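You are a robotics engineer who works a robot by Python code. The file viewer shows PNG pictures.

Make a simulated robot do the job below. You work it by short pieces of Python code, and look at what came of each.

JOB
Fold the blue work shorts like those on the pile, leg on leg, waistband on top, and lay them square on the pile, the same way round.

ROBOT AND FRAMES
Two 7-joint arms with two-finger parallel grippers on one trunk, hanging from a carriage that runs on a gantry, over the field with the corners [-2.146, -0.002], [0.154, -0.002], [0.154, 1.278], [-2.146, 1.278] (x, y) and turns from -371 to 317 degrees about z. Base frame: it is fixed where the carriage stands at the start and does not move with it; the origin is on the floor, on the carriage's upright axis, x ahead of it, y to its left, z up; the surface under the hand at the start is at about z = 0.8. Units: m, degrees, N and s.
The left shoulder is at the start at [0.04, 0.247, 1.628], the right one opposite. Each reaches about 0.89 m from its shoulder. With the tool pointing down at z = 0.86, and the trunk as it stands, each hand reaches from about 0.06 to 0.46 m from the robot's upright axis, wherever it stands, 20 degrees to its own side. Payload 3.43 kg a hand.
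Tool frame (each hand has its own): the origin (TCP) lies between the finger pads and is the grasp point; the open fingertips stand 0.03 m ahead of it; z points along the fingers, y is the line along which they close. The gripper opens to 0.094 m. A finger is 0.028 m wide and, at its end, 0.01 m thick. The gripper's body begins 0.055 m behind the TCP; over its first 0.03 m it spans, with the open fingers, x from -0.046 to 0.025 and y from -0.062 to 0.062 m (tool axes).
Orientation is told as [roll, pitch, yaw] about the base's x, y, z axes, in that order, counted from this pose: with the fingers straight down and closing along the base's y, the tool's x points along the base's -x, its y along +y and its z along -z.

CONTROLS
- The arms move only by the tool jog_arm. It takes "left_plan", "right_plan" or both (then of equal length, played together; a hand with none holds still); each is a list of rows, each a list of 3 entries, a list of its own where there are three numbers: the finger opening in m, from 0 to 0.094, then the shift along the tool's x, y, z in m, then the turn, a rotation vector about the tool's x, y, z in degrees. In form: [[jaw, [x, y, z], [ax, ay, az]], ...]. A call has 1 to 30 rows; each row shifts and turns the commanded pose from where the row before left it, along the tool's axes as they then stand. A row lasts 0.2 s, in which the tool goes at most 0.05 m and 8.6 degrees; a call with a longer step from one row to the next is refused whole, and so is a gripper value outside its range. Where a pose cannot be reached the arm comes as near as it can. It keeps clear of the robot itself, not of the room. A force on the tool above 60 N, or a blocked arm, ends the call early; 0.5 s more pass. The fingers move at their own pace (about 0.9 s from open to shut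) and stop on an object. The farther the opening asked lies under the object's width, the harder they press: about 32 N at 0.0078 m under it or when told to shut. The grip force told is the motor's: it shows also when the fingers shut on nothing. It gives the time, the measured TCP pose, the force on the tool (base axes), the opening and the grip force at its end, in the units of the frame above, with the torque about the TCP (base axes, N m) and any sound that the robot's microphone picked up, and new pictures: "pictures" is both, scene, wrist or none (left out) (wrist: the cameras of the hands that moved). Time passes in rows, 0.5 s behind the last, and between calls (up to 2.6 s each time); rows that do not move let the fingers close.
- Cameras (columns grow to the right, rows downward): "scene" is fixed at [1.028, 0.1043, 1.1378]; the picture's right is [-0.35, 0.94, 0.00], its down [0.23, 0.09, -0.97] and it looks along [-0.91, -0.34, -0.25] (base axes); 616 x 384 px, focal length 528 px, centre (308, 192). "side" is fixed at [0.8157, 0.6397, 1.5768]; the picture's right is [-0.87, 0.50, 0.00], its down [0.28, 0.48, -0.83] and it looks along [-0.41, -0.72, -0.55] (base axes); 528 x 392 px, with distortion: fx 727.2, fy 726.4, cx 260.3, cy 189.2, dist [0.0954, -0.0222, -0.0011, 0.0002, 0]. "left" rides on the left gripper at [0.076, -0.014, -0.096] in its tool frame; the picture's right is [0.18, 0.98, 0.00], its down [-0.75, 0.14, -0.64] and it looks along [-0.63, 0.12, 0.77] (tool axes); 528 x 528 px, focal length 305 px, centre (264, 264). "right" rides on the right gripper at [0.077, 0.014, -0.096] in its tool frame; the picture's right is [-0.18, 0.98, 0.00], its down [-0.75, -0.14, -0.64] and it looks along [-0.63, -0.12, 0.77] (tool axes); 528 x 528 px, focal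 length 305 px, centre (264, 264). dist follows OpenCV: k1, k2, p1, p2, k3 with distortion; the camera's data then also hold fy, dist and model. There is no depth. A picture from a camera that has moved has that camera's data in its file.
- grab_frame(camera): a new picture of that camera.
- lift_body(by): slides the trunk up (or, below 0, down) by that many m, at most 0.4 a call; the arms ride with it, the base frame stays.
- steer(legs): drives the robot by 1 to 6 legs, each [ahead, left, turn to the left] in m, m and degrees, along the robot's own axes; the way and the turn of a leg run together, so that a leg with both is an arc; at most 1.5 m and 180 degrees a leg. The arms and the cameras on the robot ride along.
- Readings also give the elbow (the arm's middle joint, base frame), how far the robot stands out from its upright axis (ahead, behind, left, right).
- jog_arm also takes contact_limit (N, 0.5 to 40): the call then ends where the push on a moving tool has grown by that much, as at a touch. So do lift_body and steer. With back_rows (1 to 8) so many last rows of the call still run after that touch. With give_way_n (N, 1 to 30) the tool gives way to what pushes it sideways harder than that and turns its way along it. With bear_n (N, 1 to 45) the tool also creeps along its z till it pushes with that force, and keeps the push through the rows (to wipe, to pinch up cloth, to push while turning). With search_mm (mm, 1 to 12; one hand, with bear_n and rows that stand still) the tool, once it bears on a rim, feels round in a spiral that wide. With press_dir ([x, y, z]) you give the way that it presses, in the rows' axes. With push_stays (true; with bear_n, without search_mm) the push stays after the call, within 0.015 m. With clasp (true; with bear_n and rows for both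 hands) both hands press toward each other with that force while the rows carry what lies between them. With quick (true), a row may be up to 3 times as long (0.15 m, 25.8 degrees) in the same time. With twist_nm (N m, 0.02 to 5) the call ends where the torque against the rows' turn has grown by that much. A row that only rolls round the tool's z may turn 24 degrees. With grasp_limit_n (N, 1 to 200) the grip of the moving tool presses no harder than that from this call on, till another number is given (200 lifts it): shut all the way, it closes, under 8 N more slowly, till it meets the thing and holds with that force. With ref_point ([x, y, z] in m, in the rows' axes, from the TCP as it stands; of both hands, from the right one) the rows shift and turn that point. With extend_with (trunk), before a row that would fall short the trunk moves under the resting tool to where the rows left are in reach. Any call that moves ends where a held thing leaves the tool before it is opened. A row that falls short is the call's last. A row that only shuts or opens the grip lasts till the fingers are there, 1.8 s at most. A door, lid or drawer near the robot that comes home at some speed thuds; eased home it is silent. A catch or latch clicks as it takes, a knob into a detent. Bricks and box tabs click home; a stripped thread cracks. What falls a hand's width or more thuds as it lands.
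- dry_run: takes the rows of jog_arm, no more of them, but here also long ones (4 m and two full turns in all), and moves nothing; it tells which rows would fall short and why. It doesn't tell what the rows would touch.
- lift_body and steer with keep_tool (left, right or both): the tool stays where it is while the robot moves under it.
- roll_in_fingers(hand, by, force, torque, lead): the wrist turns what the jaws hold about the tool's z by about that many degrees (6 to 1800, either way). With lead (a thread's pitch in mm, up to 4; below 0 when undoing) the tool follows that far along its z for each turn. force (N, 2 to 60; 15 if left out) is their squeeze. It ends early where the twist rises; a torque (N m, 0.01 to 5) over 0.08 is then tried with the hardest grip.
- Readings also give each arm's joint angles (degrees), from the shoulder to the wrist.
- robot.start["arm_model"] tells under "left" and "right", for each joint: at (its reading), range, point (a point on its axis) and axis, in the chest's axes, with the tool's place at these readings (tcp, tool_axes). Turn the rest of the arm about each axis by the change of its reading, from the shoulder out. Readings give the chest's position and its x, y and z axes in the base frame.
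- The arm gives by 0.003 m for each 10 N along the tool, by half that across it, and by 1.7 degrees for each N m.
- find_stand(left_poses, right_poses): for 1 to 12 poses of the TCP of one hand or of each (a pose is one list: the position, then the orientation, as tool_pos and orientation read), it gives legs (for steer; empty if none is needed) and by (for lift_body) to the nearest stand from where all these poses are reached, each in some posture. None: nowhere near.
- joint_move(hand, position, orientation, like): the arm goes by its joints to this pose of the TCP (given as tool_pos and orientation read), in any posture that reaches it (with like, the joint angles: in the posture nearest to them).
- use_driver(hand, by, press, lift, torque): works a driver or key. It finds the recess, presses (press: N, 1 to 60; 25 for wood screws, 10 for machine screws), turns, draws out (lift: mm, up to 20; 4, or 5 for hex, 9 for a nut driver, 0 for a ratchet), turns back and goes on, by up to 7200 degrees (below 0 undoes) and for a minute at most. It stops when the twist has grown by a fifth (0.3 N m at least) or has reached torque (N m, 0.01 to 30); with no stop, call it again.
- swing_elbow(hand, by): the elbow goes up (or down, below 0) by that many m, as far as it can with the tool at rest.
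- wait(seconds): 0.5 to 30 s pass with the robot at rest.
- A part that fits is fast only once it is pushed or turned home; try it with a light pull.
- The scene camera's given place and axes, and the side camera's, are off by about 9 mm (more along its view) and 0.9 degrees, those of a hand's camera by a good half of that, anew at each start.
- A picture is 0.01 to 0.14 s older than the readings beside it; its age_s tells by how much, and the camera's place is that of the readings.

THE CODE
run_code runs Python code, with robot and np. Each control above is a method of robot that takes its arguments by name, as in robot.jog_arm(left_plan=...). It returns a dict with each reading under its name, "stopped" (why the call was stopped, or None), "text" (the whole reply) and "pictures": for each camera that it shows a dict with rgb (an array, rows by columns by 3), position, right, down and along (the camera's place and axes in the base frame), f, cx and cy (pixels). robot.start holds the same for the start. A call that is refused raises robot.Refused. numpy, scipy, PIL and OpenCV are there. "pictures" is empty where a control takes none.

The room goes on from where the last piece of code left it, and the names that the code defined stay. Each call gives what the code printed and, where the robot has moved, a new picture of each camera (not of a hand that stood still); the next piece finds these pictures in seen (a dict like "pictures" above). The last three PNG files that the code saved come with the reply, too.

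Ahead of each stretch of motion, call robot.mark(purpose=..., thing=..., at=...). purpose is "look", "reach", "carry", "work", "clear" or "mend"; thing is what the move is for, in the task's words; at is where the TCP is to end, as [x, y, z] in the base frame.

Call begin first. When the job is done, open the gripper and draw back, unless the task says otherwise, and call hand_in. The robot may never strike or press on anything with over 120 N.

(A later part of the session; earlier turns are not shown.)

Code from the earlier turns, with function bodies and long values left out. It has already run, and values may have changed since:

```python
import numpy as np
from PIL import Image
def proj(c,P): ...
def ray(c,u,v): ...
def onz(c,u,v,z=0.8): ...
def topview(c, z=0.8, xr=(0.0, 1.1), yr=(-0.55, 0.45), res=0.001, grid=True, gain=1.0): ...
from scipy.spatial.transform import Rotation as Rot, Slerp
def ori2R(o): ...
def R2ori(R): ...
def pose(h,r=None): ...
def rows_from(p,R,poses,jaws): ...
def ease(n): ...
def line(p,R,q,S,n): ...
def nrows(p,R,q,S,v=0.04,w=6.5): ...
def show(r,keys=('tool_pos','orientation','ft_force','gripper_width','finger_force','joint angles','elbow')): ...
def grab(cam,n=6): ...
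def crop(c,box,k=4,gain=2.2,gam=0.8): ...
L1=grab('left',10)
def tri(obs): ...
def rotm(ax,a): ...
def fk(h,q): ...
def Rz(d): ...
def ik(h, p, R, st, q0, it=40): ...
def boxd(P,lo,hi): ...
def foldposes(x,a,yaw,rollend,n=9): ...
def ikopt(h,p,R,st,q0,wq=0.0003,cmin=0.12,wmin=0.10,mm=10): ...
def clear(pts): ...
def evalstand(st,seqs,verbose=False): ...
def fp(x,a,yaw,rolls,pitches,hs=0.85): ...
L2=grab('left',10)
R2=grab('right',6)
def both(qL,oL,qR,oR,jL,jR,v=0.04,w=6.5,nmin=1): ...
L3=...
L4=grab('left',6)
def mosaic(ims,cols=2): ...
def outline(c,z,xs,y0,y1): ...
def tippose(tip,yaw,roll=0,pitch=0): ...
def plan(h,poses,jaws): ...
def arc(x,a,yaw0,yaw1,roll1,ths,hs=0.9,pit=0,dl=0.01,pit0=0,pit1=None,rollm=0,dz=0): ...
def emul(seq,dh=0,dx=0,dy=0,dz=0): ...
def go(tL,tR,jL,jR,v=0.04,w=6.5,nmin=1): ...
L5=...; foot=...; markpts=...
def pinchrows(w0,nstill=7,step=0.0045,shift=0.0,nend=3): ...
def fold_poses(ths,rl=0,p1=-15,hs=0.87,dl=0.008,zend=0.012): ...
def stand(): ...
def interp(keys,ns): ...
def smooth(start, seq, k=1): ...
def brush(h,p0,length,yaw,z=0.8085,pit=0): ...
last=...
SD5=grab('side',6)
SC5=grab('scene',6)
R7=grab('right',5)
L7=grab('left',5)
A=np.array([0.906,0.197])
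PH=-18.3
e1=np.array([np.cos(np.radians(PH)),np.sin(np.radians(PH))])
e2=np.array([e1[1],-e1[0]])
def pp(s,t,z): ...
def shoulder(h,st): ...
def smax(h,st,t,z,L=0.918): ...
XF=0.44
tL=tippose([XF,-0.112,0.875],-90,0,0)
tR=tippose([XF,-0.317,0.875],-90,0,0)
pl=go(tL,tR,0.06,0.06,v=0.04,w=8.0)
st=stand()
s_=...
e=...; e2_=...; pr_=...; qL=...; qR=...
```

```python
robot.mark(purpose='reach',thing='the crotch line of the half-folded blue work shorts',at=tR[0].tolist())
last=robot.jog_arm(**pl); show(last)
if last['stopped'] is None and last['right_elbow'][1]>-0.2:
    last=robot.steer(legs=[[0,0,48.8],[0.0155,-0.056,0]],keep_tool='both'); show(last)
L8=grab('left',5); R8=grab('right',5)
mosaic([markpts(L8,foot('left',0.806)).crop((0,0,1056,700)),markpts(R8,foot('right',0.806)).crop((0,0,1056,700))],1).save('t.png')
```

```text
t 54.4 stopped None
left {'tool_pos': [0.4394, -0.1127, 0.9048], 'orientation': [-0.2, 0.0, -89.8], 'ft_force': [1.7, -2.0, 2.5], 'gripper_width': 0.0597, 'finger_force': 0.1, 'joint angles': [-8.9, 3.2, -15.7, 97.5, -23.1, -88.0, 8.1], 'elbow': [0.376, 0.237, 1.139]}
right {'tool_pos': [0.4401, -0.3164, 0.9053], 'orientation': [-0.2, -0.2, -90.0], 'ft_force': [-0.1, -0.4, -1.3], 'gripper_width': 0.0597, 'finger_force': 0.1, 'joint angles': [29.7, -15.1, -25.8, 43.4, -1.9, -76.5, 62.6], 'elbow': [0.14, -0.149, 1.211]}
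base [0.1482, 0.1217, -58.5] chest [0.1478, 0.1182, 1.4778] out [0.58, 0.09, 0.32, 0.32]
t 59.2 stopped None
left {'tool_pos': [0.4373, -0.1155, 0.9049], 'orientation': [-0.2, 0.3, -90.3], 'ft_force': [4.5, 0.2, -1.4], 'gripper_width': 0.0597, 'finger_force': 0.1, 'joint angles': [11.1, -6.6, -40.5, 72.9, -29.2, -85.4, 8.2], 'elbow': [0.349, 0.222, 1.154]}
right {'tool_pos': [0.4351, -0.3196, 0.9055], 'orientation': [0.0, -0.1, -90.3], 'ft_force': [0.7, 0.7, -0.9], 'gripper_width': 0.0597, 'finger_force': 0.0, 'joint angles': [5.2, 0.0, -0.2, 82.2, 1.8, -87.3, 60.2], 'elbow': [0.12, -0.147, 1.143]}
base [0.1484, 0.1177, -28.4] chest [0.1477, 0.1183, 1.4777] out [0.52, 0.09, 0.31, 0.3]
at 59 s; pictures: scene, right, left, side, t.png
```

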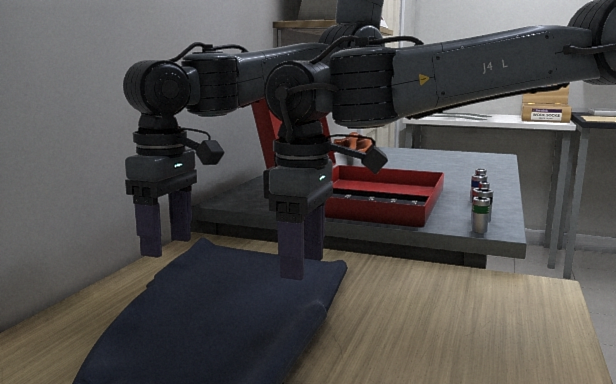

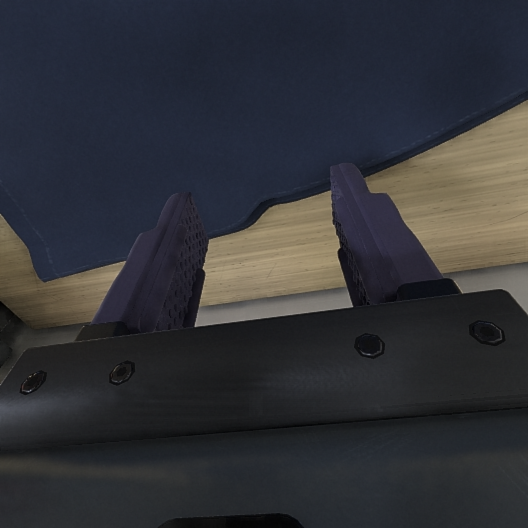

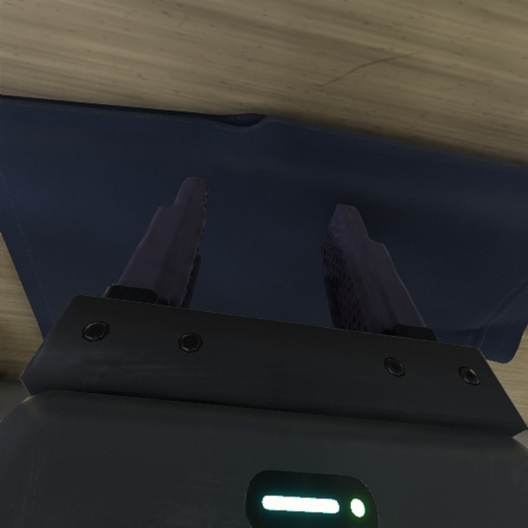

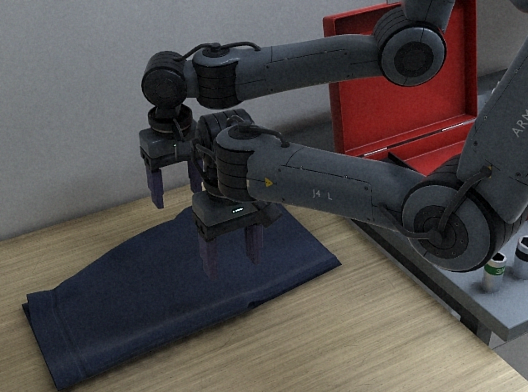

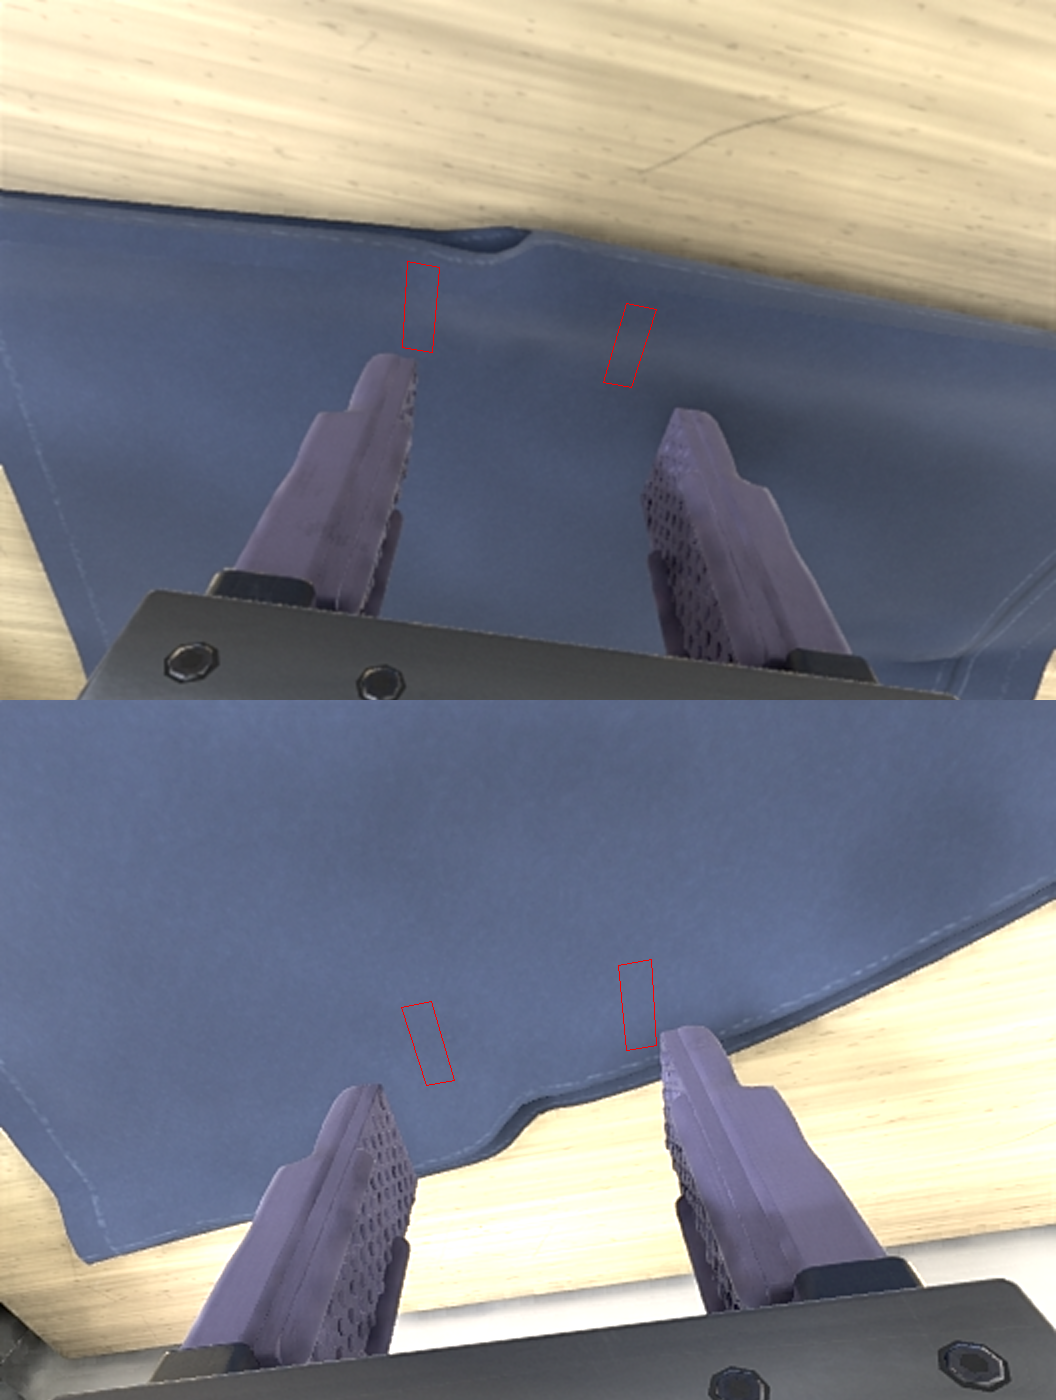

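```python
print([l for l in last['text'].split('\n') if not l.startswith(('left_','right_'))])
mosaic([topview(c,z=0.808,xr=(0.18,0.78),yr=(-0.46,-0.02),res=0.0008,gain=2.0) for c in (L8,R8)],2).save('t.png')
def hang(p,yaw,tilt):
    # fingertip at p; fingers lean from straight down toward heading yaw by tilt; camera on the hand's left
    R=Rz(yaw)@Rot.from_euler('y',-tilt,degrees=True).as_matrix()@ori2R([0,0,-90])
    return np.array(p,float)-0.03*R[:,2],R
kL=[pose('left'),hang([XF,-0.116,0.805],0,0),hang([XF+0.01,-0.116,0.90],0,5),hang([XF+0.05,-0.11,1.04],0,25),hang([0.62,-0.07,1.12],0,55)]
kR=[pose('right'),hang([XF,-0.316,0.805],0,0),hang([XF+0.01,-0.316,0.90],0,5),hang([XF+0.05,-0.31,1.04],0,25),hang([0.62,-0.27,1.12],0,55)]
sL=interp(kL,[2,4,6,6]); sR=interp(kR,[2,4,6,6])
print(robot.dry_run(left_plan=plan('left',sL,0.06),right_plan=plan('right',sR,0.06))['text'])
st=stand(); qL=last['left_joint angles']; qR=last['right_joint angles']
for a,b in zip(sL,sR):
    qL,e,er,pl_=ik('left',*a,st,qL); qR,e2_,er2,pr_=ik('right',*b,st,qR)
    print(a[0].round(2),qL.round(),qR.round(),round(e,4),round(e2_,4),pr_[3].round(3),np.round(clear(pr_),3))
```

```text
['t: 59.2', 'trunk travel left (down, up): [-0.631, 0.15]', 'robot x, y, heading: [0.1484, 0.1177, -28.4]', 'stands out: [0.52, 0.09, 0.31, 0.3]', 'chest position: [0.1477, 0.1183, 1.4777]', 'chest axes: [[0.8788, -0.4771, -0.0001], [0.4771, 0.8788, 0.0], [0.0001, 0.0, 1.0]]', 'cut short: leg 1']
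every row is in reach
[ 0.44 -0.12  0.87] [ 14.  -6. -44.  65. -27. -78.   9.] [  7.  -0.  -0.  75.   2. -81.  60.] 0.0 0.0 [ 0.128 -0.149  1.145] [0.147 0.137]
[ 0.44 -0.12  0.84] [ 16.  -7. -47.  57. -24. -71.   8.] [  9.  -0.  -0.  66.   2. -75.  60.] 0.0001 0.0 [ 0.14  -0.154  1.148] [0.148 0.139]
[ 0.44 -0.12  0.86] [ 15.  -5. -47.  63. -25. -76.   9.] [  7.  -1.   0.  72.   1. -78.  60.] 0.0 0.0 [ 0.131 -0.148  1.145] [0.149 0.139]
[ 0.44 -0.12  0.88] [ 14.  -5. -46.  69. -26. -80.  10.] [  6.  -1.   1.  78.   1. -81.  60.] 0.0 0.0 [ 0.126 -0.142  1.144] [0.151 0.139]
[ 0.45 -0.12  0.91] [ 13.  -4. -45.  74. -27. -84.  11.] [  5.  -2.   2.  83.   1. -84.  59.] 0.0 0.0 [ 0.122 -0.137  1.143] [0.154 0.139]
[ 0.45 -0.12  0.93] [ 12.  -4. -45.  78. -28. -88.  11.] [  4.  -2.   2.  87.   0. -87.  59.] 0.0 0.0 [ 0.119 -0.132  1.142] [0.157 0.139]
[ 0.45 -0.12  0.95] [ 13.  -3. -47.  83. -28. -92.  12.] [  3.  -4.   4.  92.  -1. -88.  58.] 0.0 0.0 [ 0.119 -0.12   1.142] [0.163 0.14 ]
[ 0.46 -0.11  0.98] [ 14.  -2. -48.  87. -27. -95.  14.] [  2.  -6.   6.  96.  -2. -88.  56.] 0.0 0.0 [ 0.121 -0.108  1.142] [0.171 0.141]
[ 0.46 -0.11  1.  ] [ 15.  -1. -50.  90. -27. -98.  15.] [  2.  -9.   8. 100.  -2. -89.  55.] 0.0 0.0 [ 0.126 -0.096  1.144] [0.18  0.142]
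[ 0.47 -0.11  1.02] [  16.    0.  -52.   94.  -27. -102.   16.] [  2. -11.  10. 104.  -3. -90.  53.] 0.0 0.0 [ 0.132 -0.083  1.146] [0.189 0.143]
[ 0.47 -0.11  1.04] [  18.    1.  -53.   97.  -27. -105.   17.] [  2. -14.  12. 107.  -4. -90.  51.] 0.0 0.0 [ 0.141 -0.07   1.149] [0.199 0.144]
[ 0.48 -0.11  1.07] [  20.    1.  -55.   99.  -28. -108.   18.] [  3. -17.  14. 110.  -5. -91.  49.] 0.0 0.0 [ 0.152 -0.057  1.154] [0.21  0.145]
[ 0.5  -0.1   1.08] [  23.    4.  -57.  101.  -28. -109.   20.] [  4. -21.  14. 111.   1. -87.  42.] 0.0 0.0 [ 0.165 -0.041  1.161] [0.226 0.152]
[ 0.52 -0.1   1.09] [  26.    7.  -60.  102.  -29. -109.   23.] [  9. -21.  27. 107. -57. -83.  90.] 0.0 0.0001 [ 0.187 -0.06   1.165] [0.232 0.158]
[ 0.54 -0.09  1.1 ] [  29.    9.  -62.  103.  -30. -110.   25.] [  9. -20.  23. 107. -55. -77.  91.] 0.0 0.0 [ 0.182 -0.064  1.162] [0.231 0.165]
[ 0.56 -0.08  1.11] [  33.   12.  -65.  104.  -31. -110.   28.] [  8. -18.  20. 107. -51. -71.  92.] 0.0 0.0 [ 0.175 -0.07   1.159] [0.228 0.172]
[ 0.58 -0.08  1.13] [  37.   14.  -68.  104.  -33. -111.   31.] [  7. -17.  16. 106. -47. -66.  91.] 0.0 0.0 [ 0.17  -0.073  1.157] [0.227 0.178]
[ 0.6  -0.07  1.14] [  41.   17.  -71.  105.  -34. -111.   34.] [  7. -16.  14. 105. -43. -60.  89.] 0.0 0.0 [ 0.169 -0.074  1.156] [0.229 0.185]
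at 59 s; pictures: scene, side, t.png
```

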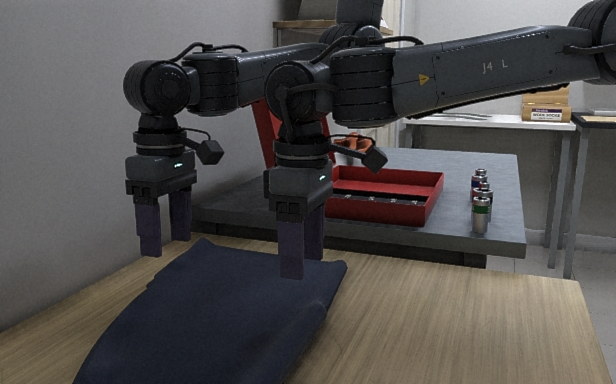

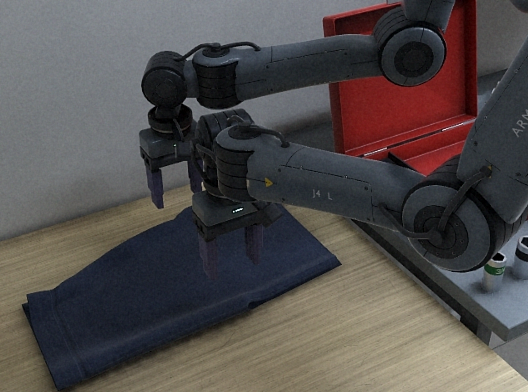

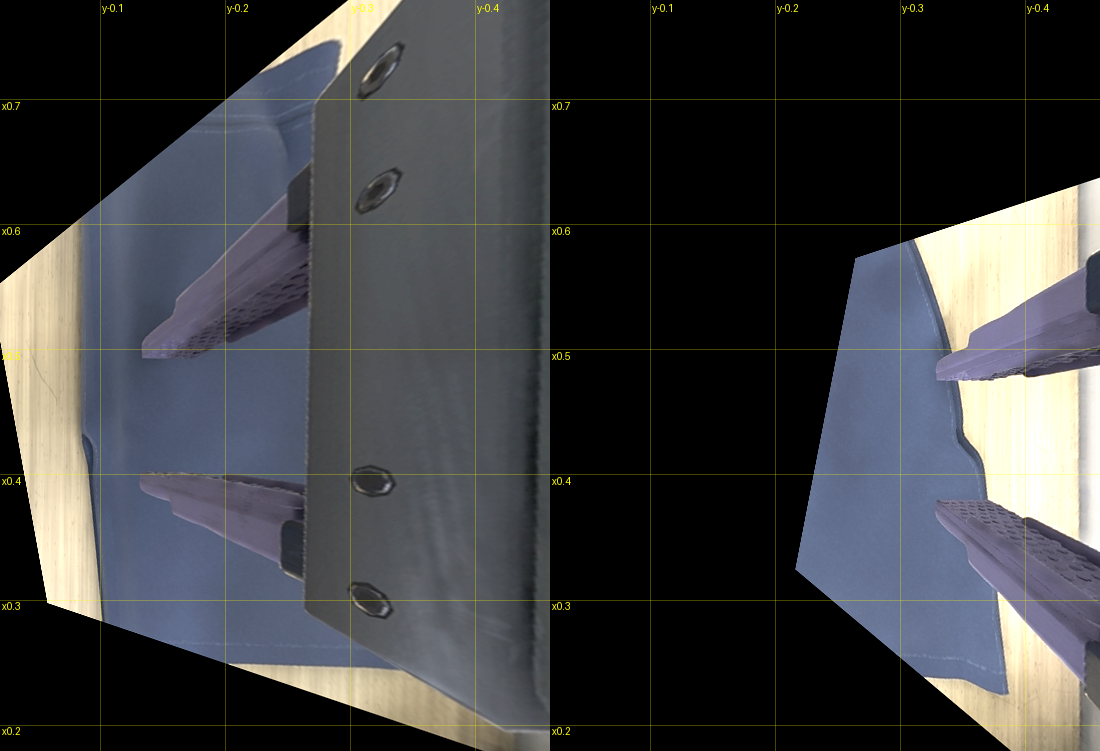

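```python
XF=0.441
tL=hang([XF,-0.116,0.812],0,0); tR=hang([XF,-0.318,0.812],0,0)
robot.mark(purpose='reach',thing='the crotch line of the half-folded blue work shorts',at=tR[0].tolist())
last=robot.jog_arm(**go(tL,tR,0.06,0.06,v=0.02)); show(last)
rows=pinchrows(0.06,nstill=6,nend=5)
robot.mark(purpose='work',thing='pinch up the blue work shorts along the cross fold',at=[XF,-0.318,0.835])
last=robot.jog_arm(left_plan=rows,right_plan=rows,bear_n=8); show(last)
SD6=grab('side',5); SC6=grab('scene',5); L9=grab('left',5); R9=grab('right',5)
mosaic([crop(L9,(100,40,428,320),3,2.5),crop(R9,(100,40,428,320),3,2.5)],2).save('a.png')
mosaic([crop(SC6,(40,130,400,384),3,2.0),crop(SD6,(0,138,360,392),3,2.0)],1).save('t.png')
```

```text
t 60.6 stopped None
left {'tool_pos': [0.4412, -0.1161, 0.842], 'orientation': [0.0, -0.1, -90.3], 'ft_force': [1.5, 1.4, 0.2], 'gripper_width': 0.0597, 'finger_force': 0.1, 'joint angles': [15.8, -6.5, -46.3, 58.6, -24.1, -72.6, 7.6], 'elbow': [0.37, 0.209, 1.162]}
right {'tool_pos': [0.4412, -0.3174, 0.8417], 'orientation': [0.0, -0.1, -90.3], 'ft_force': [-0.1, 0.7, 0.1], 'gripper_width': 0.0597, 'finger_force': 0.1, 'joint angles': [8.7, -0.5, -0.4, 67.6, 2.3, -76.2, 60.0], 'elbow': [0.139, -0.153, 1.148]}
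base [0.1484, 0.1177, -28.4] chest [0.1478, 0.1183, 1.4777] out [0.52, 0.09, 0.31, 0.3]
t 70.9 stopped None
left {'tool_pos': [0.4427, -0.1179, 0.8346], 'orientation': [0.3, 0.1, -90.0], 'ft_force': [5.2, -0.4, 7.2], 'gripper_width': 0.0101, 'finger_force': 30.2, 'joint angles': [16.6, -6.9, -47.3, 56.1, -22.8, -71.1, 7.5], 'elbow': [0.371, 0.204, 1.164]}
right {'tool_pos': [0.4438, -0.319, 0.8356], 'orientation': [0.4, 0.2, -89.8], 'ft_force': [1.4, 0.6, 7.9], 'gripper_width': 0.009, 'finger_force': 14.1, 'joint angles': [9.4, -0.8, 0.4, 65.7, 1.8, -74.9, 59.3], 'elbow': [0.143, -0.154, 1.149]}
base [0.1484, 0.1177, -28.4] chest [0.1483, 0.1179, 1.4777] out [0.52, 0.09, 0.31, 0.3]
at 71 s; pictures: scene, right, left, side, a.png, t.png
```

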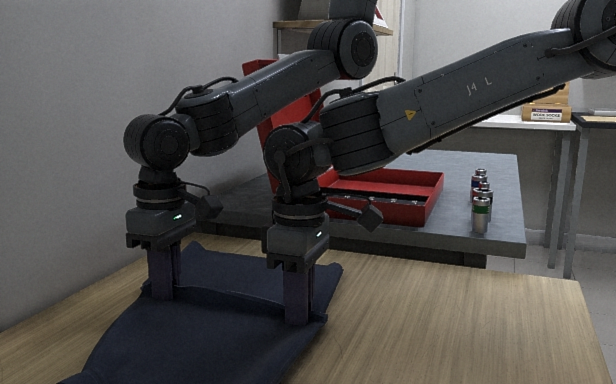

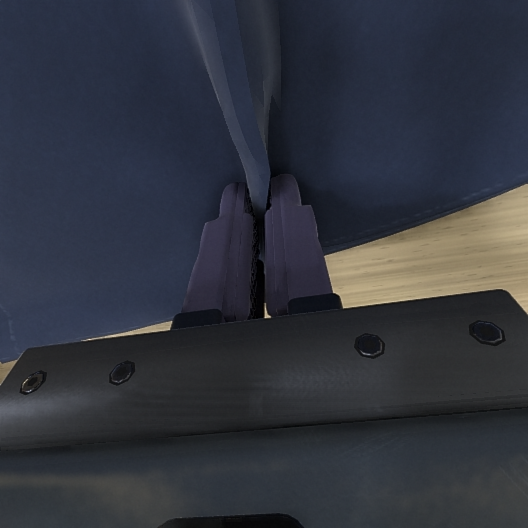

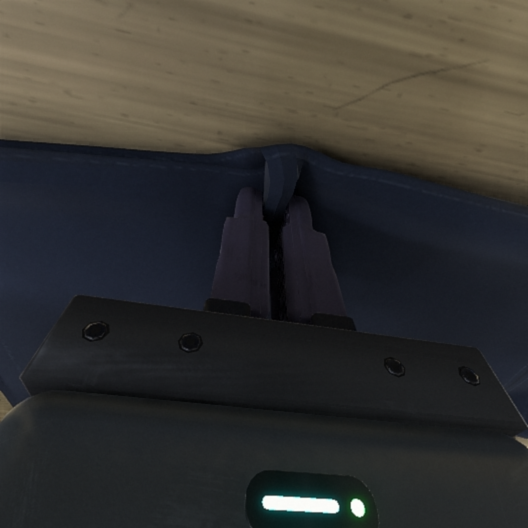

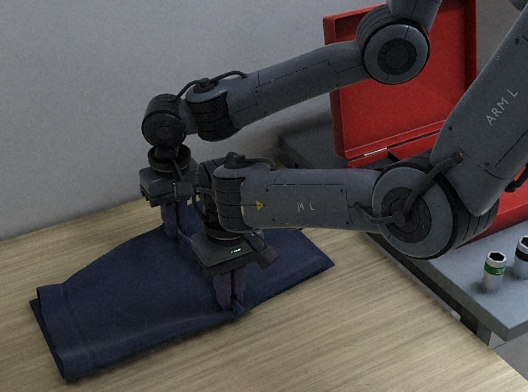

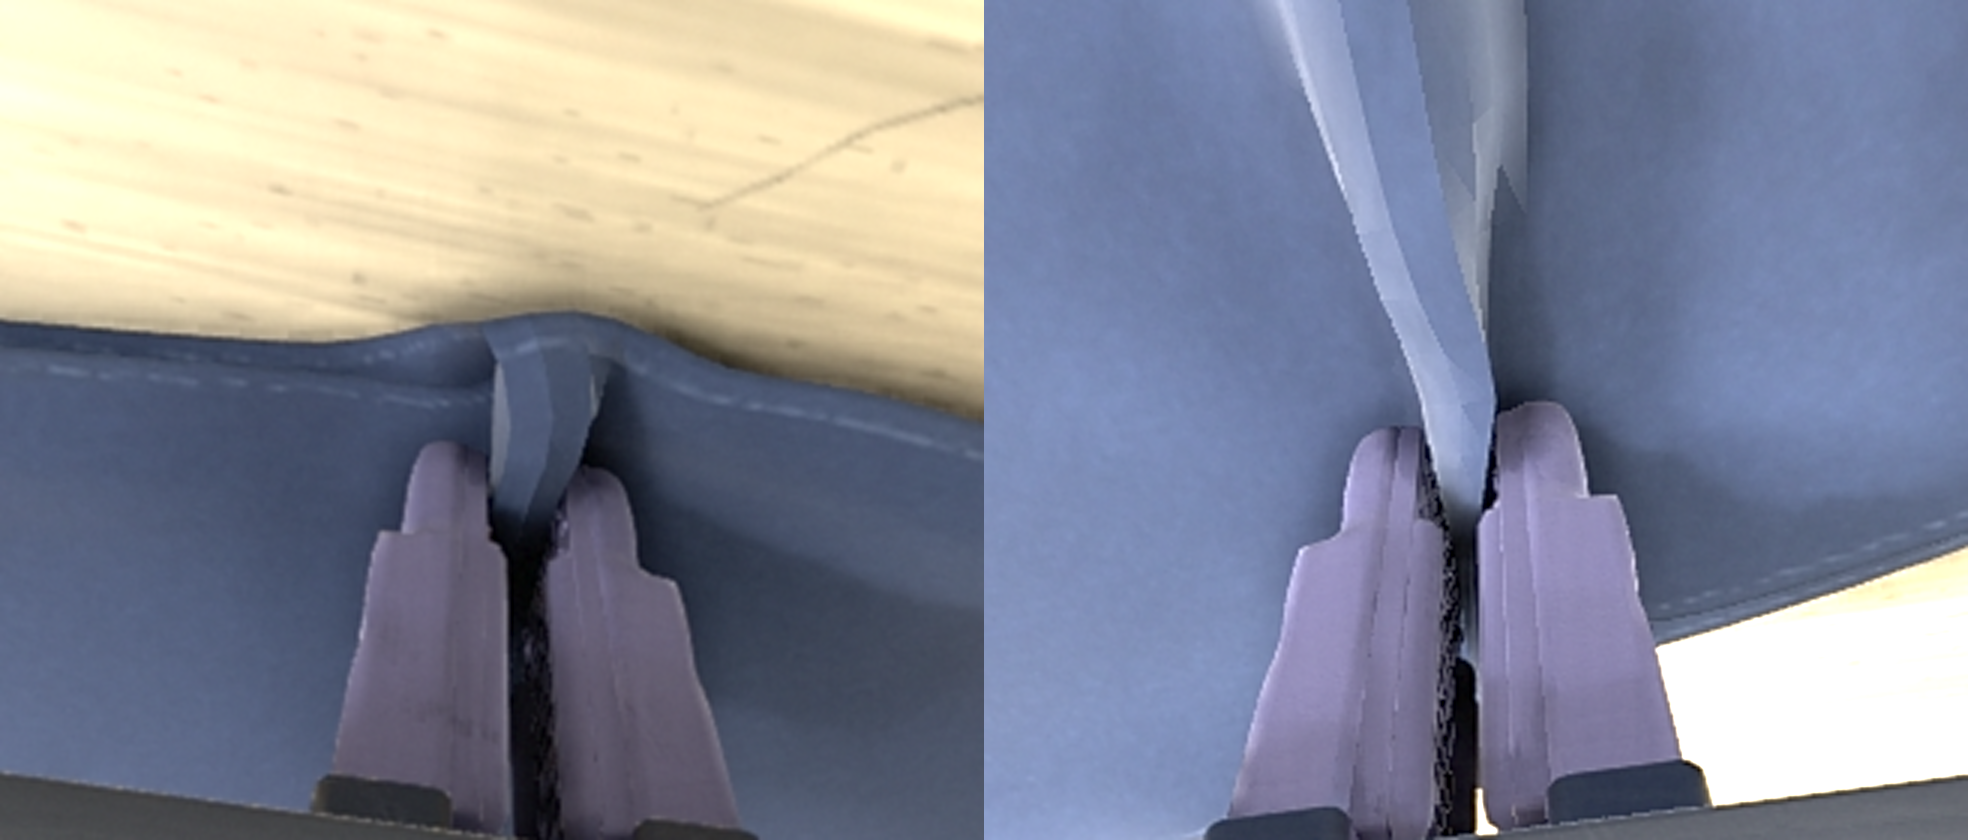

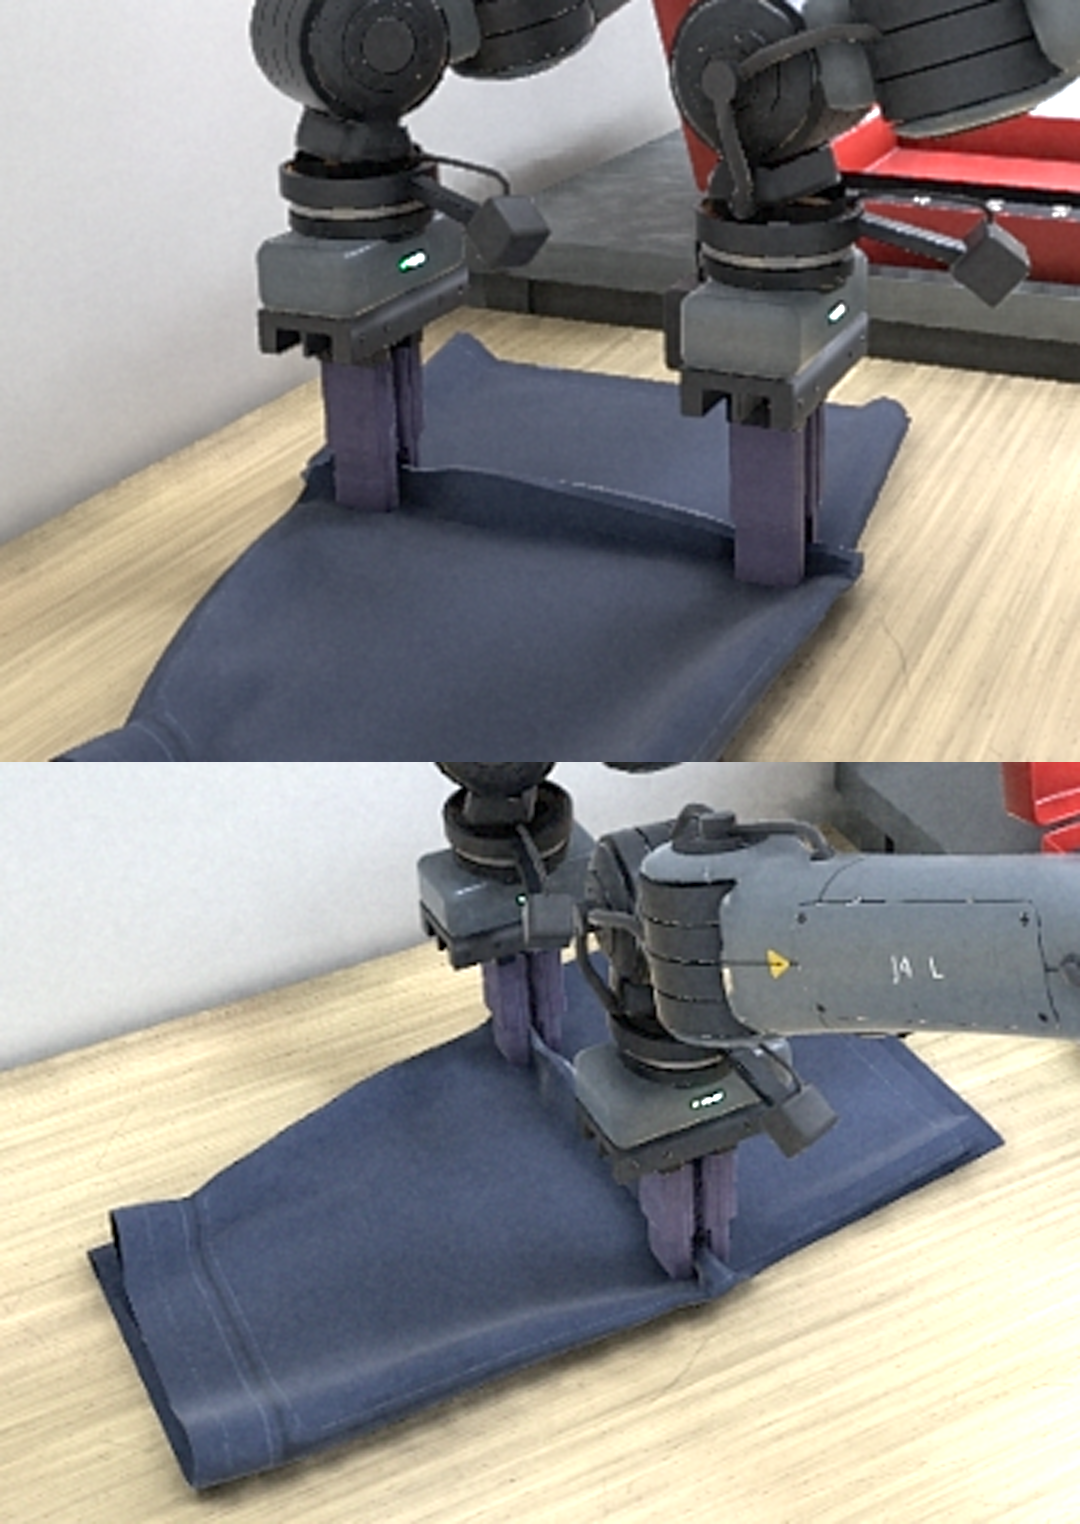

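```python
topview(SD6,z=0.804,xr=(0.18,0.78),yr=(-0.46,-0.02),res=0.0007,gain=2.0).save('a.png')
kL=[pose('left'),hang([0.448,-0.117,0.84],0,2),hang([0.475,-0.116,0.90],0,10)]
kR=[pose('right'),hang([0.449,-0.319,0.84],0,2),hang([0.476,-0.318,0.90],0,10)]
sL=[pose('left')]+interp(kL,[3,3]); sR=[pose('right')]+interp(kR,[3,3])
robot.mark(purpose='work',thing='lift the blue work shorts by the cross fold, so that they hang in half',at=sR[-1][0].tolist())
last=robot.jog_arm(left_plan=plan('left',sL,0.0),right_plan=plan('right',sR,0.0)); show(last)
SD7=grab('side',5); SC7=grab('scene',5)
mosaic([crop(SC7,(40,130,400,384),3,2.0),crop(SD7,(0,138,360,392),3,2.0)],1).save('t.png')
```

```text
t 72.9 stopped None
left {'tool_pos': [0.4689, -0.1134, 0.9269], 'orientation': [9.8, -0.2, -89.9], 'ft_force': [1.0, 0.8, -2.2], 'gripper_width': 0.0097, 'finger_force': 29.9, 'joint angles': [15.3, -1.0, -49.6, 78.3, -23.8, -86.4, 11.4], 'elbow': [0.382, 0.238, 1.157]}
right {'tool_pos': [0.4684, -0.3161, 0.9249], 'orientation': [9.6, -0.3, -90.1], 'ft_force': [-0.3, 1.3, -1.1], 'gripper_width': 0.0086, 'finger_force': 13.7, 'joint angles': [5.0, -4.6, 4.2, 85.3, 0.6, -81.6, 56.8], 'elbow': [0.13, -0.124, 1.144]}
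base [0.1484, 0.1177, -28.4] chest [0.1477, 0.1183, 1.4777] out [0.53, 0.09, 0.32, 0.31]
at 73 s; pictures: scene, right, left, side, a.png, t.png
```

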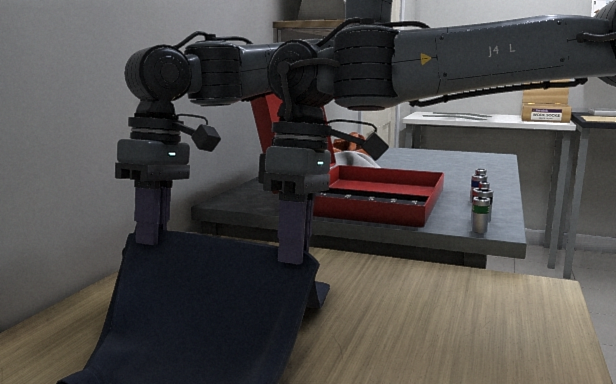

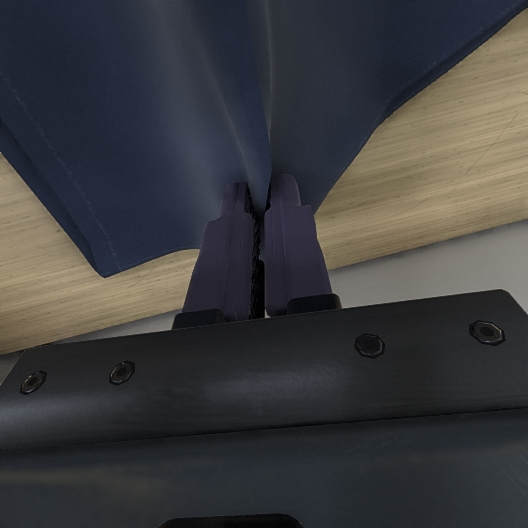

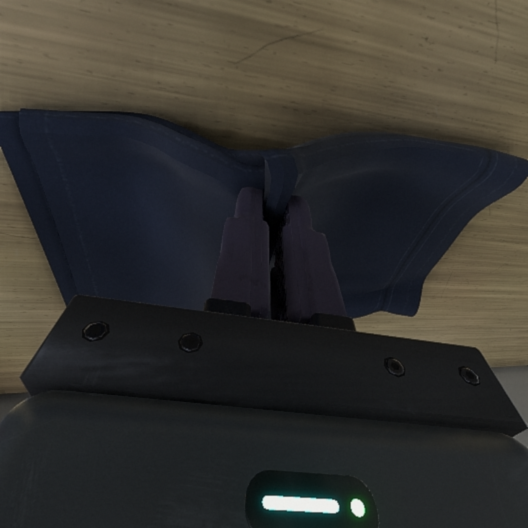

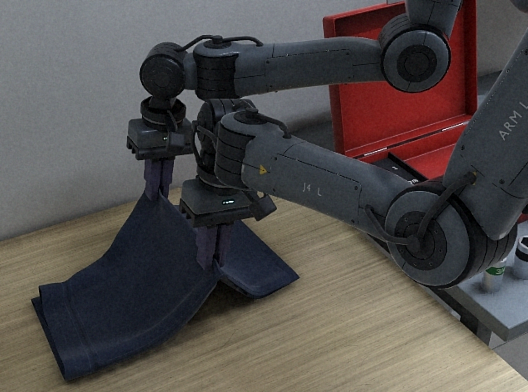

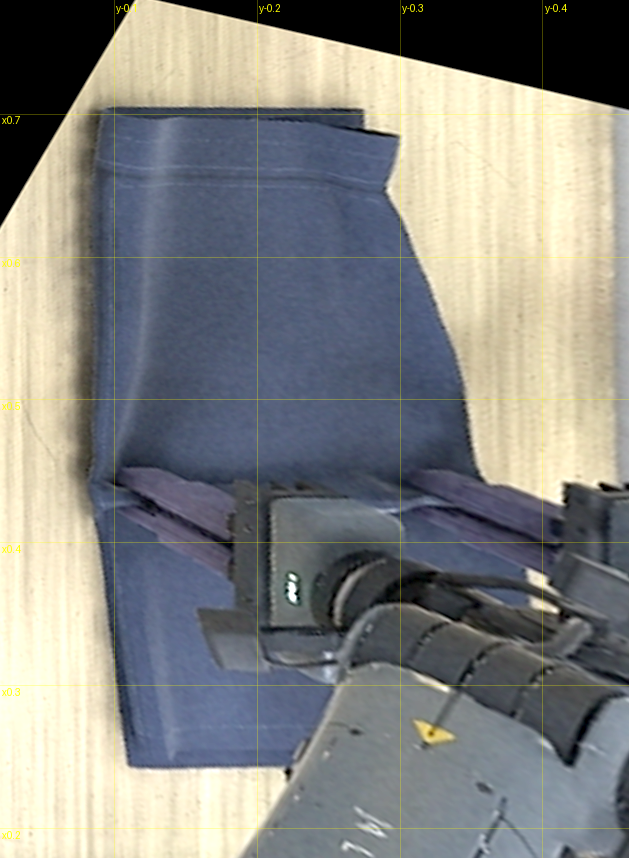

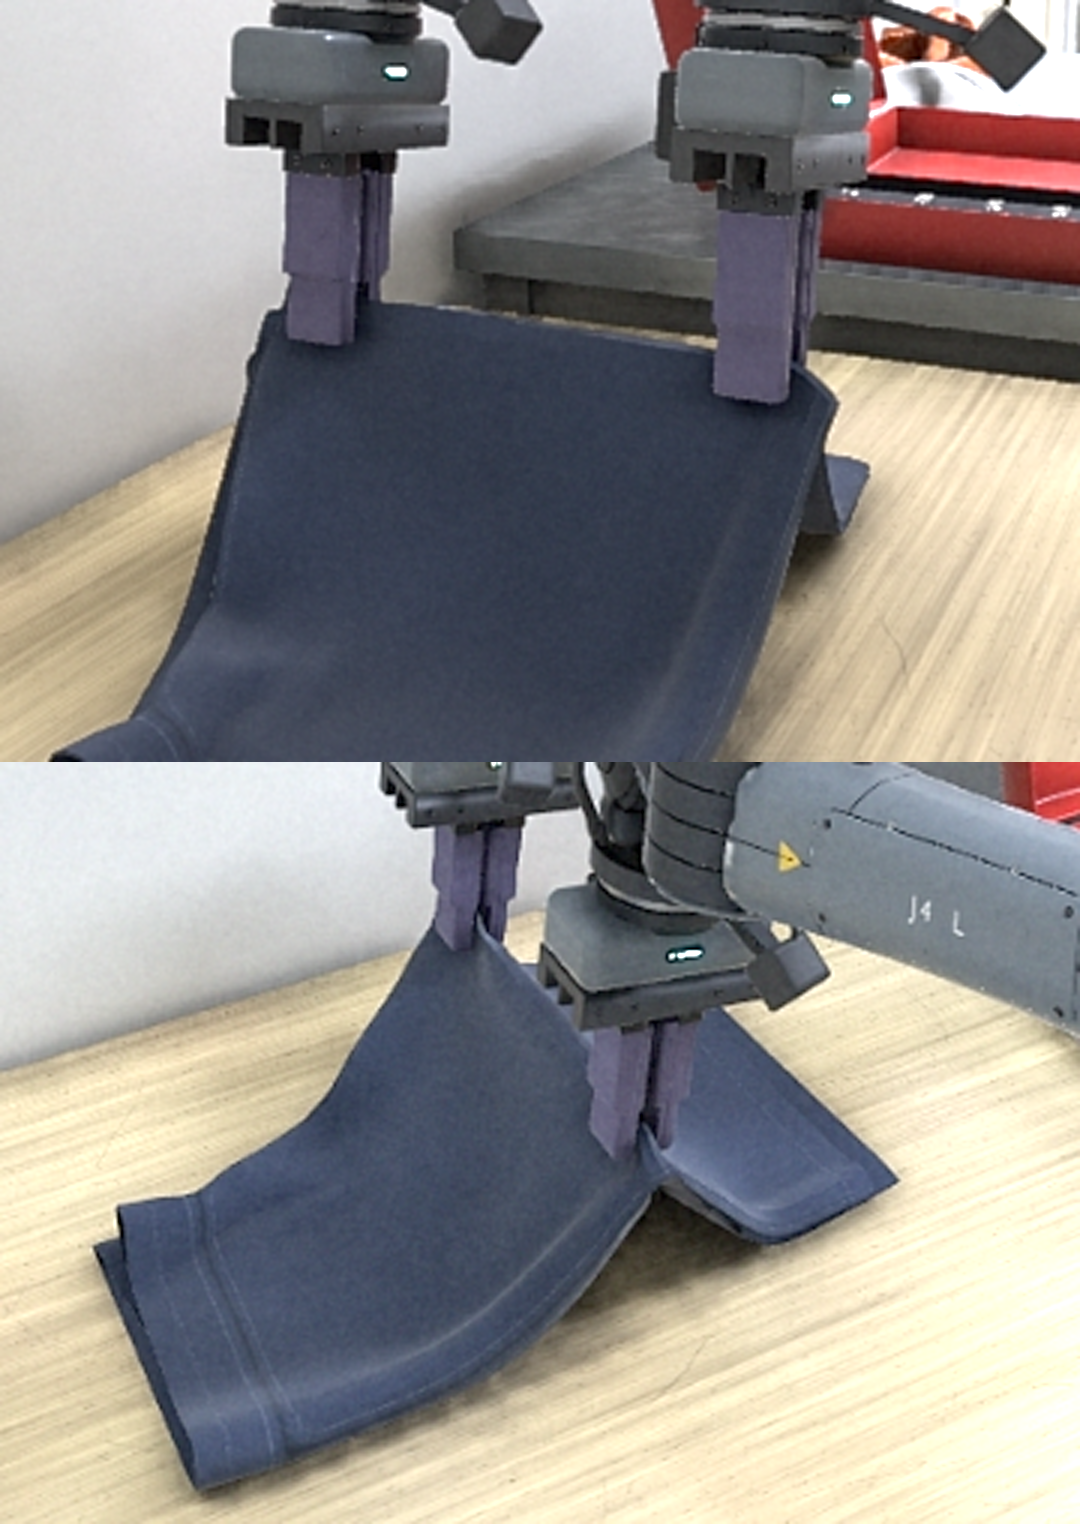

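```python
DH=0.2025
def pair(mid,z,yaw,tilt,dyL=0,dyR=0,tiltR=None):
    e=np.array([np.sin(np.radians(yaw)),-np.cos(np.radians(yaw))]); mid=np.array(mid,float)
    return hang(np.r_[mid-e*DH/2,z],yaw+dyL,tilt),hang(np.r_[mid+e*DH/2,z],yaw+dyR,tilt if tiltR is None else tiltR)
def pairpath(keys,ns):
    K=np.array(keys,float); out=[]
    for a,b,n in zip(K[:-1],K[1:],ns): out+=[a+(b-a)*t for t in np.arange(1,n+1)/n]
    return np.array(out)
def toposes(K):
    ps=[pair(k[:2],k[2],k[3],k[4],k[5],k[6]) for k in K]
    return [p[0] for p in ps],[p[1] for p in ps]
def now_key():
    a=pose('left'); b=pose('right'); tl=a[0]+0.03*a[1][:,2]; tr=b[0]+0.03*b[1][:,2]; d=tr-tl
    yaw=np.degrees(np.arctan2(d[0],-d[1])); m=(tl+tr)/2
    tilt=np.degrees(np.arccos(-a[1][2,2])); yl=np.degrees(np.arctan2(-a[1][0,0],a[1][1,0])); yr=np.degrees(np.arctan2(-b[1][0,0],b[1][1,0]))
    return [m[0],m[1],m[2],yaw,tilt,yl-yaw,yr-yaw]
print(np.round(now_key(),3))
K=pairpath([now_key(),[0.485,-0.214,0.91,0,12,0,0],[0.57,-0.205,1.02,-3,32,-5,0],[0.64,-0.17,1.09,-10,48,-8,3],[0.70,-0.10,1.125,-17,58,-8,8],[0.71,-0.085,1.128,-18.3,60,-8,10]],[1,6,5,5,2])
sL,sR=toposes(K)
pl=dict(left_plan=plan('left',sL,0.0),right_plan=plan('right',sR,0.0))
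d=robot.dry_run(**pl); print(d['text'])
st=stand(); qL=last['left_joint angles']; qR=last['right_joint angles']
for a,b in zip(sL,sR):
    qL,e,er,pl_=ik('left',*a,st,qL); qR,e2_,er2,pr_=ik('right',*b,st,qR)
    print(a[0].round(2),qL.round(),qR.round(),round(e,4),round(e2_,4),pr_[3].round(3),np.round(clear(pr_),3))
```

```text
[ 0.474 -0.215  0.896 -0.171  9.802  0.271  0.071]
every row is in reach
[ 0.48 -0.11  0.94] [ 16.  -0. -51.  80. -24. -88.  12.] [  5.  -6.   6.  87.  -0. -82.  56.] 0.0 0.0 [ 0.136 -0.117  1.145] [0.174 0.14 ]
[ 0.49 -0.11  0.96] [ 18.   2. -52.  83. -24. -90.  12.] [  5.  -8.   7.  90.  -1. -81.  56.] 0.0 0.0 [ 0.141 -0.108  1.146] [0.182 0.142]
[ 0.51 -0.11  0.98] [ 20.   4. -54.  86. -24. -91.  12.] [  6. -10.   8.  92.  -1. -81.  55.] 0.0 0.0 [ 0.147 -0.099  1.148] [0.191 0.144]
[ 0.52 -0.11  0.99] [ 21.   5. -55.  89. -25. -93.  12.] [  6. -12.   9.  94.  -2. -80.  55.] 0.0 0.0 [ 0.154 -0.09   1.15 ] [0.201 0.146]
[ 0.53 -0.11  1.01] [ 23.   7. -56.  91. -25. -94.  13.] [  6. -14.  11.  96.  -3. -79.  54.] 0.0 0.0 [ 0.161 -0.082  1.153] [0.21  0.149]
[ 0.55 -0.1   1.03] [ 25.   9. -58.  94. -26. -94.  13.] [  7. -16.  12.  97.  -3. -78.  54.] 0.0 0.0 [ 0.168 -0.073  1.156] [0.22  0.152]
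[ 0.56 -0.1   1.05] [ 28.  11. -59.  96. -26. -95.  13.] [  8. -18.  13.  99.  -4. -77.  54.] 0.0 0.0 [ 0.176 -0.065  1.16 ] [0.23  0.155]
[ 0.57 -0.09  1.06] [ 30.  14. -61.  99. -27. -94.  14.] [  7. -20.  12. 100.  -4. -75.  54.] 0.0 0.0 [ 0.179 -0.055  1.163] [0.24  0.164]
[ 0.59 -0.09  1.07] [ 32.  17. -62. 101. -28. -93.  14.] [  7. -21.  12. 101.  -5. -73.  56.] 0.0 0.0 [ 0.18  -0.048  1.165] [0.247 0.174]
[ 0.61 -0.08  1.08] [ 35.  21. -64. 103. -28. -91.  15.] [  6. -21.  10. 102.  -8. -70.  60.] 0.0 0.0 [ 0.177 -0.046  1.164] [0.25  0.184]
[ 0.62 -0.07  1.1 ] [ 38.  25. -67. 106. -29. -89.  17.] [  6. -21.   8. 103.  -9. -68.  63.] 0.0 0.0001 [ 0.175 -0.044  1.164] [0.254 0.195]
[ 0.64 -0.06  1.11] [ 43.  28. -71. 108. -28. -86.  19.] [  5. -21.   6. 104.  -9. -65.  65.] 0.0 0.0 [ 0.173 -0.042  1.164] [0.256 0.205]
[ 0.65 -0.05  1.12] [ 46.  33. -75. 110. -28. -83.  20.] [  4. -21.   3. 104.  -6. -62.  65.] 0.0001 0.0 [ 0.169 -0.039  1.163] [0.255 0.221]
[ 0.66 -0.03  1.12] [ 51.  37. -81. 112. -26. -80.  23.] [  3. -20.  -1. 104.  -3. -60.  65.] 0.0001 0.0 [ 0.165 -0.036  1.163] [0.254 0.238]
[ 0.68 -0.02  1.13] [ 58.  41. -89. 113. -22. -77.  24.] [  3. -20.  -4. 104.   0. -57.  65.] 0.0 0.0 [ 0.163 -0.034  1.163] [0.254 0.254]
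[ 0.69 -0.01  1.13] [ 67.  44. -99. 115. -16. -73.  25.] [  2. -21.  -7. 104.   3. -54.  64.] 0.0 0.0 [ 0.162 -0.03   1.163] [0.254 0.271]
[0.71 0.01 1.14] [  75.   46. -110.  116.   -8.  -70.   23.] [  2. -21. -10. 103.   6. -51.  64.] 0.0 0.0 [ 0.162 -0.027  1.164] [0.255 0.287]
[0.71 0.02 1.14] [  79.   47. -116.  116.   -2.  -69.   22.] [  2. -21. -11. 103.   6. -50.  64.] 0.0 0.0 [ 0.161 -0.025  1.164] [0.255 0.294]
[0.72 0.02 1.14] [  82.   47. -122.  116.    3.  -67.   19.] [  1. -21. -11. 102.   6. -48.  64.] 0.0 0.0001 [ 0.16  -0.024  1.164] [0.255 0.301]
at 73 s; pictures: scene, side
```

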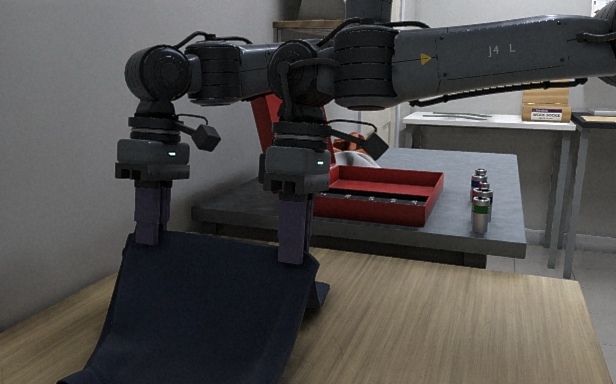

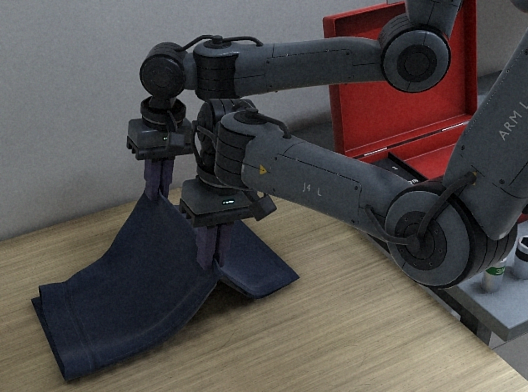

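```python
robot.mark(purpose='carry',thing='the folded blue work shorts, toward the pile',at=sR[-1][0].tolist())
last=robot.jog_arm(**pl); show(last)
film=[]
for i in range(40):
    r=robot.grab_frame(camera='side'); c=r['pictures']['side']; film.append((r.get('t'),c.get('age_s'),c['rgb']))
print([(a,b) for a,b,_ in film]); print(r.keys())
```

```text
t 78.0 stopped None
left {'tool_pos': [0.7191, 0.021, 1.1429], 'orientation': [59.8, -0.1, -116.3], 'ft_force': [2.1, -0.1, -2.5], 'gripper_width': 0.0097, 'finger_force': 29.6, 'joint angles': [81.4, 47.1, -120.4, 116.1, 2.4, -67.1, 19.2], 'elbow': [0.626, 0.401, 1.424]}
right {'tool_pos': [0.653, -0.1789, 1.1428], 'orientation': [59.9, 0.2, -98.4], 'ft_force': [-0.4, 2.9, -0.4], 'gripper_width': 0.0074, 'finger_force': 10.2, 'joint angles': [6.5, -4.4, -23.2, 102.0, 5.6, -49.7, 86.3], 'elbow': [0.143, -0.115, 1.146]}
base [0.1484, 0.1177, -28.4] chest [0.1476, 0.1182, 1.4771] out [0.62, 0.09, 0.56, 0.31]
[(None, 0.109), (None, 0.105), (None, 0.115), (None, 0.102), (None, 0.132), (None, 0.119), (None, 0.115), (None, 0.102), (None, 0.122), (None, 0.119), (None, 0.105), (None, 0.102), (None, 0.122), (None, 0.108), (None, 0.105), (None, 0.125), (None, 0.122), (None, 0.108), (None, 0.128), (None, 0.125), (None, 0.111), (None, 0.108), (None, 0.128), (None, 0.115), (None, 0.111), (None, 0.131), (None, 0.128), (None, 0.115), (None, 0.101), (None, 0.131), (None, 0.118), (None, 0.114), (None, 0.101), (None, 0.121), (None, 0.118), (None, 0.104), (None, 0.101), (None, 0.121), (None, 0.108), (None, 0.104)]
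dict_keys(['stopped', 'text', 'taken', 'pictures'])
at 79 s; pictures: scene, right, left, side
```

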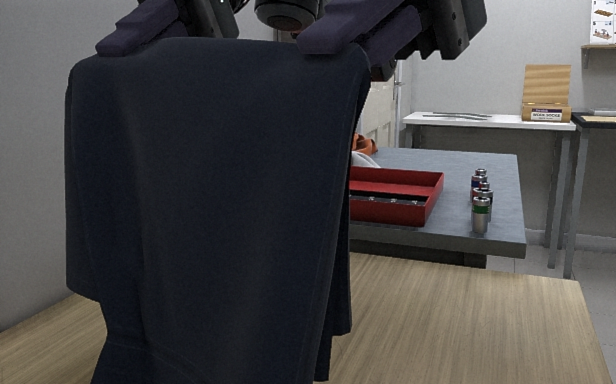

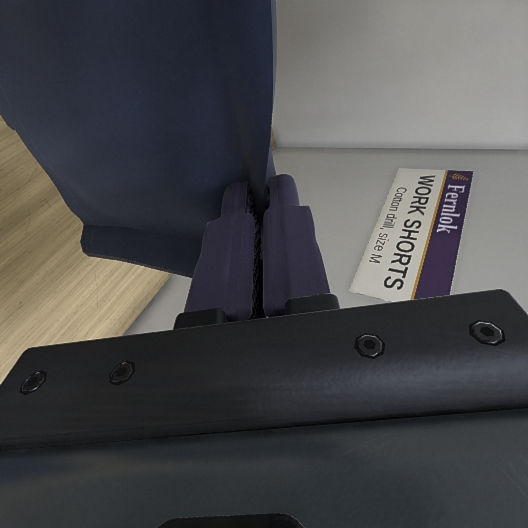

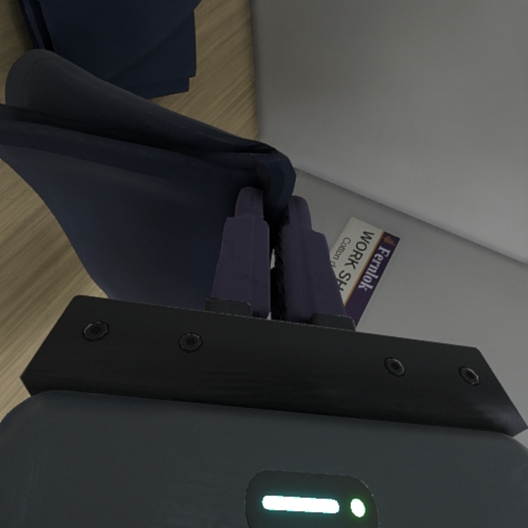

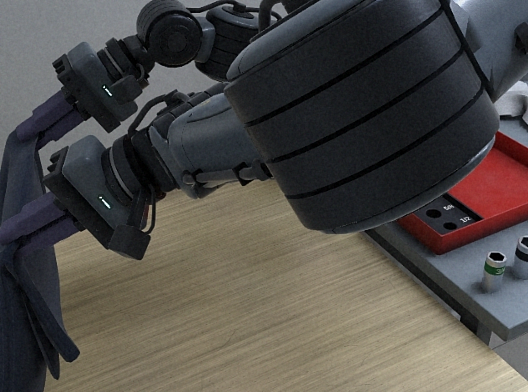

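```python
print(r['text'],r['taken'])
L10=grab('left',4); R10=grab('right',4); SC10=grab('scene',4)
mosaic([crop(L10,(0,0,330,330),3,3.0),crop(R10,(0,0,330,330),3,2.5)],2).save('a.png')
crop(SC10,(40,0,420,384),3,3.5).save('b.png')
sl=np.stack([f[2][340,0:120] for f in film]); sl2=np.stack([f[2][385,0:120] for f in film])
Image.fromarray(np.concatenate([sl,sl2],1)).resize((1440,480),Image.NEAREST).point(lambda v:min(255,v*2)).save('t.png')
```

```text
taken
at 80 s; pictures: a.png, b.png, t.png
```

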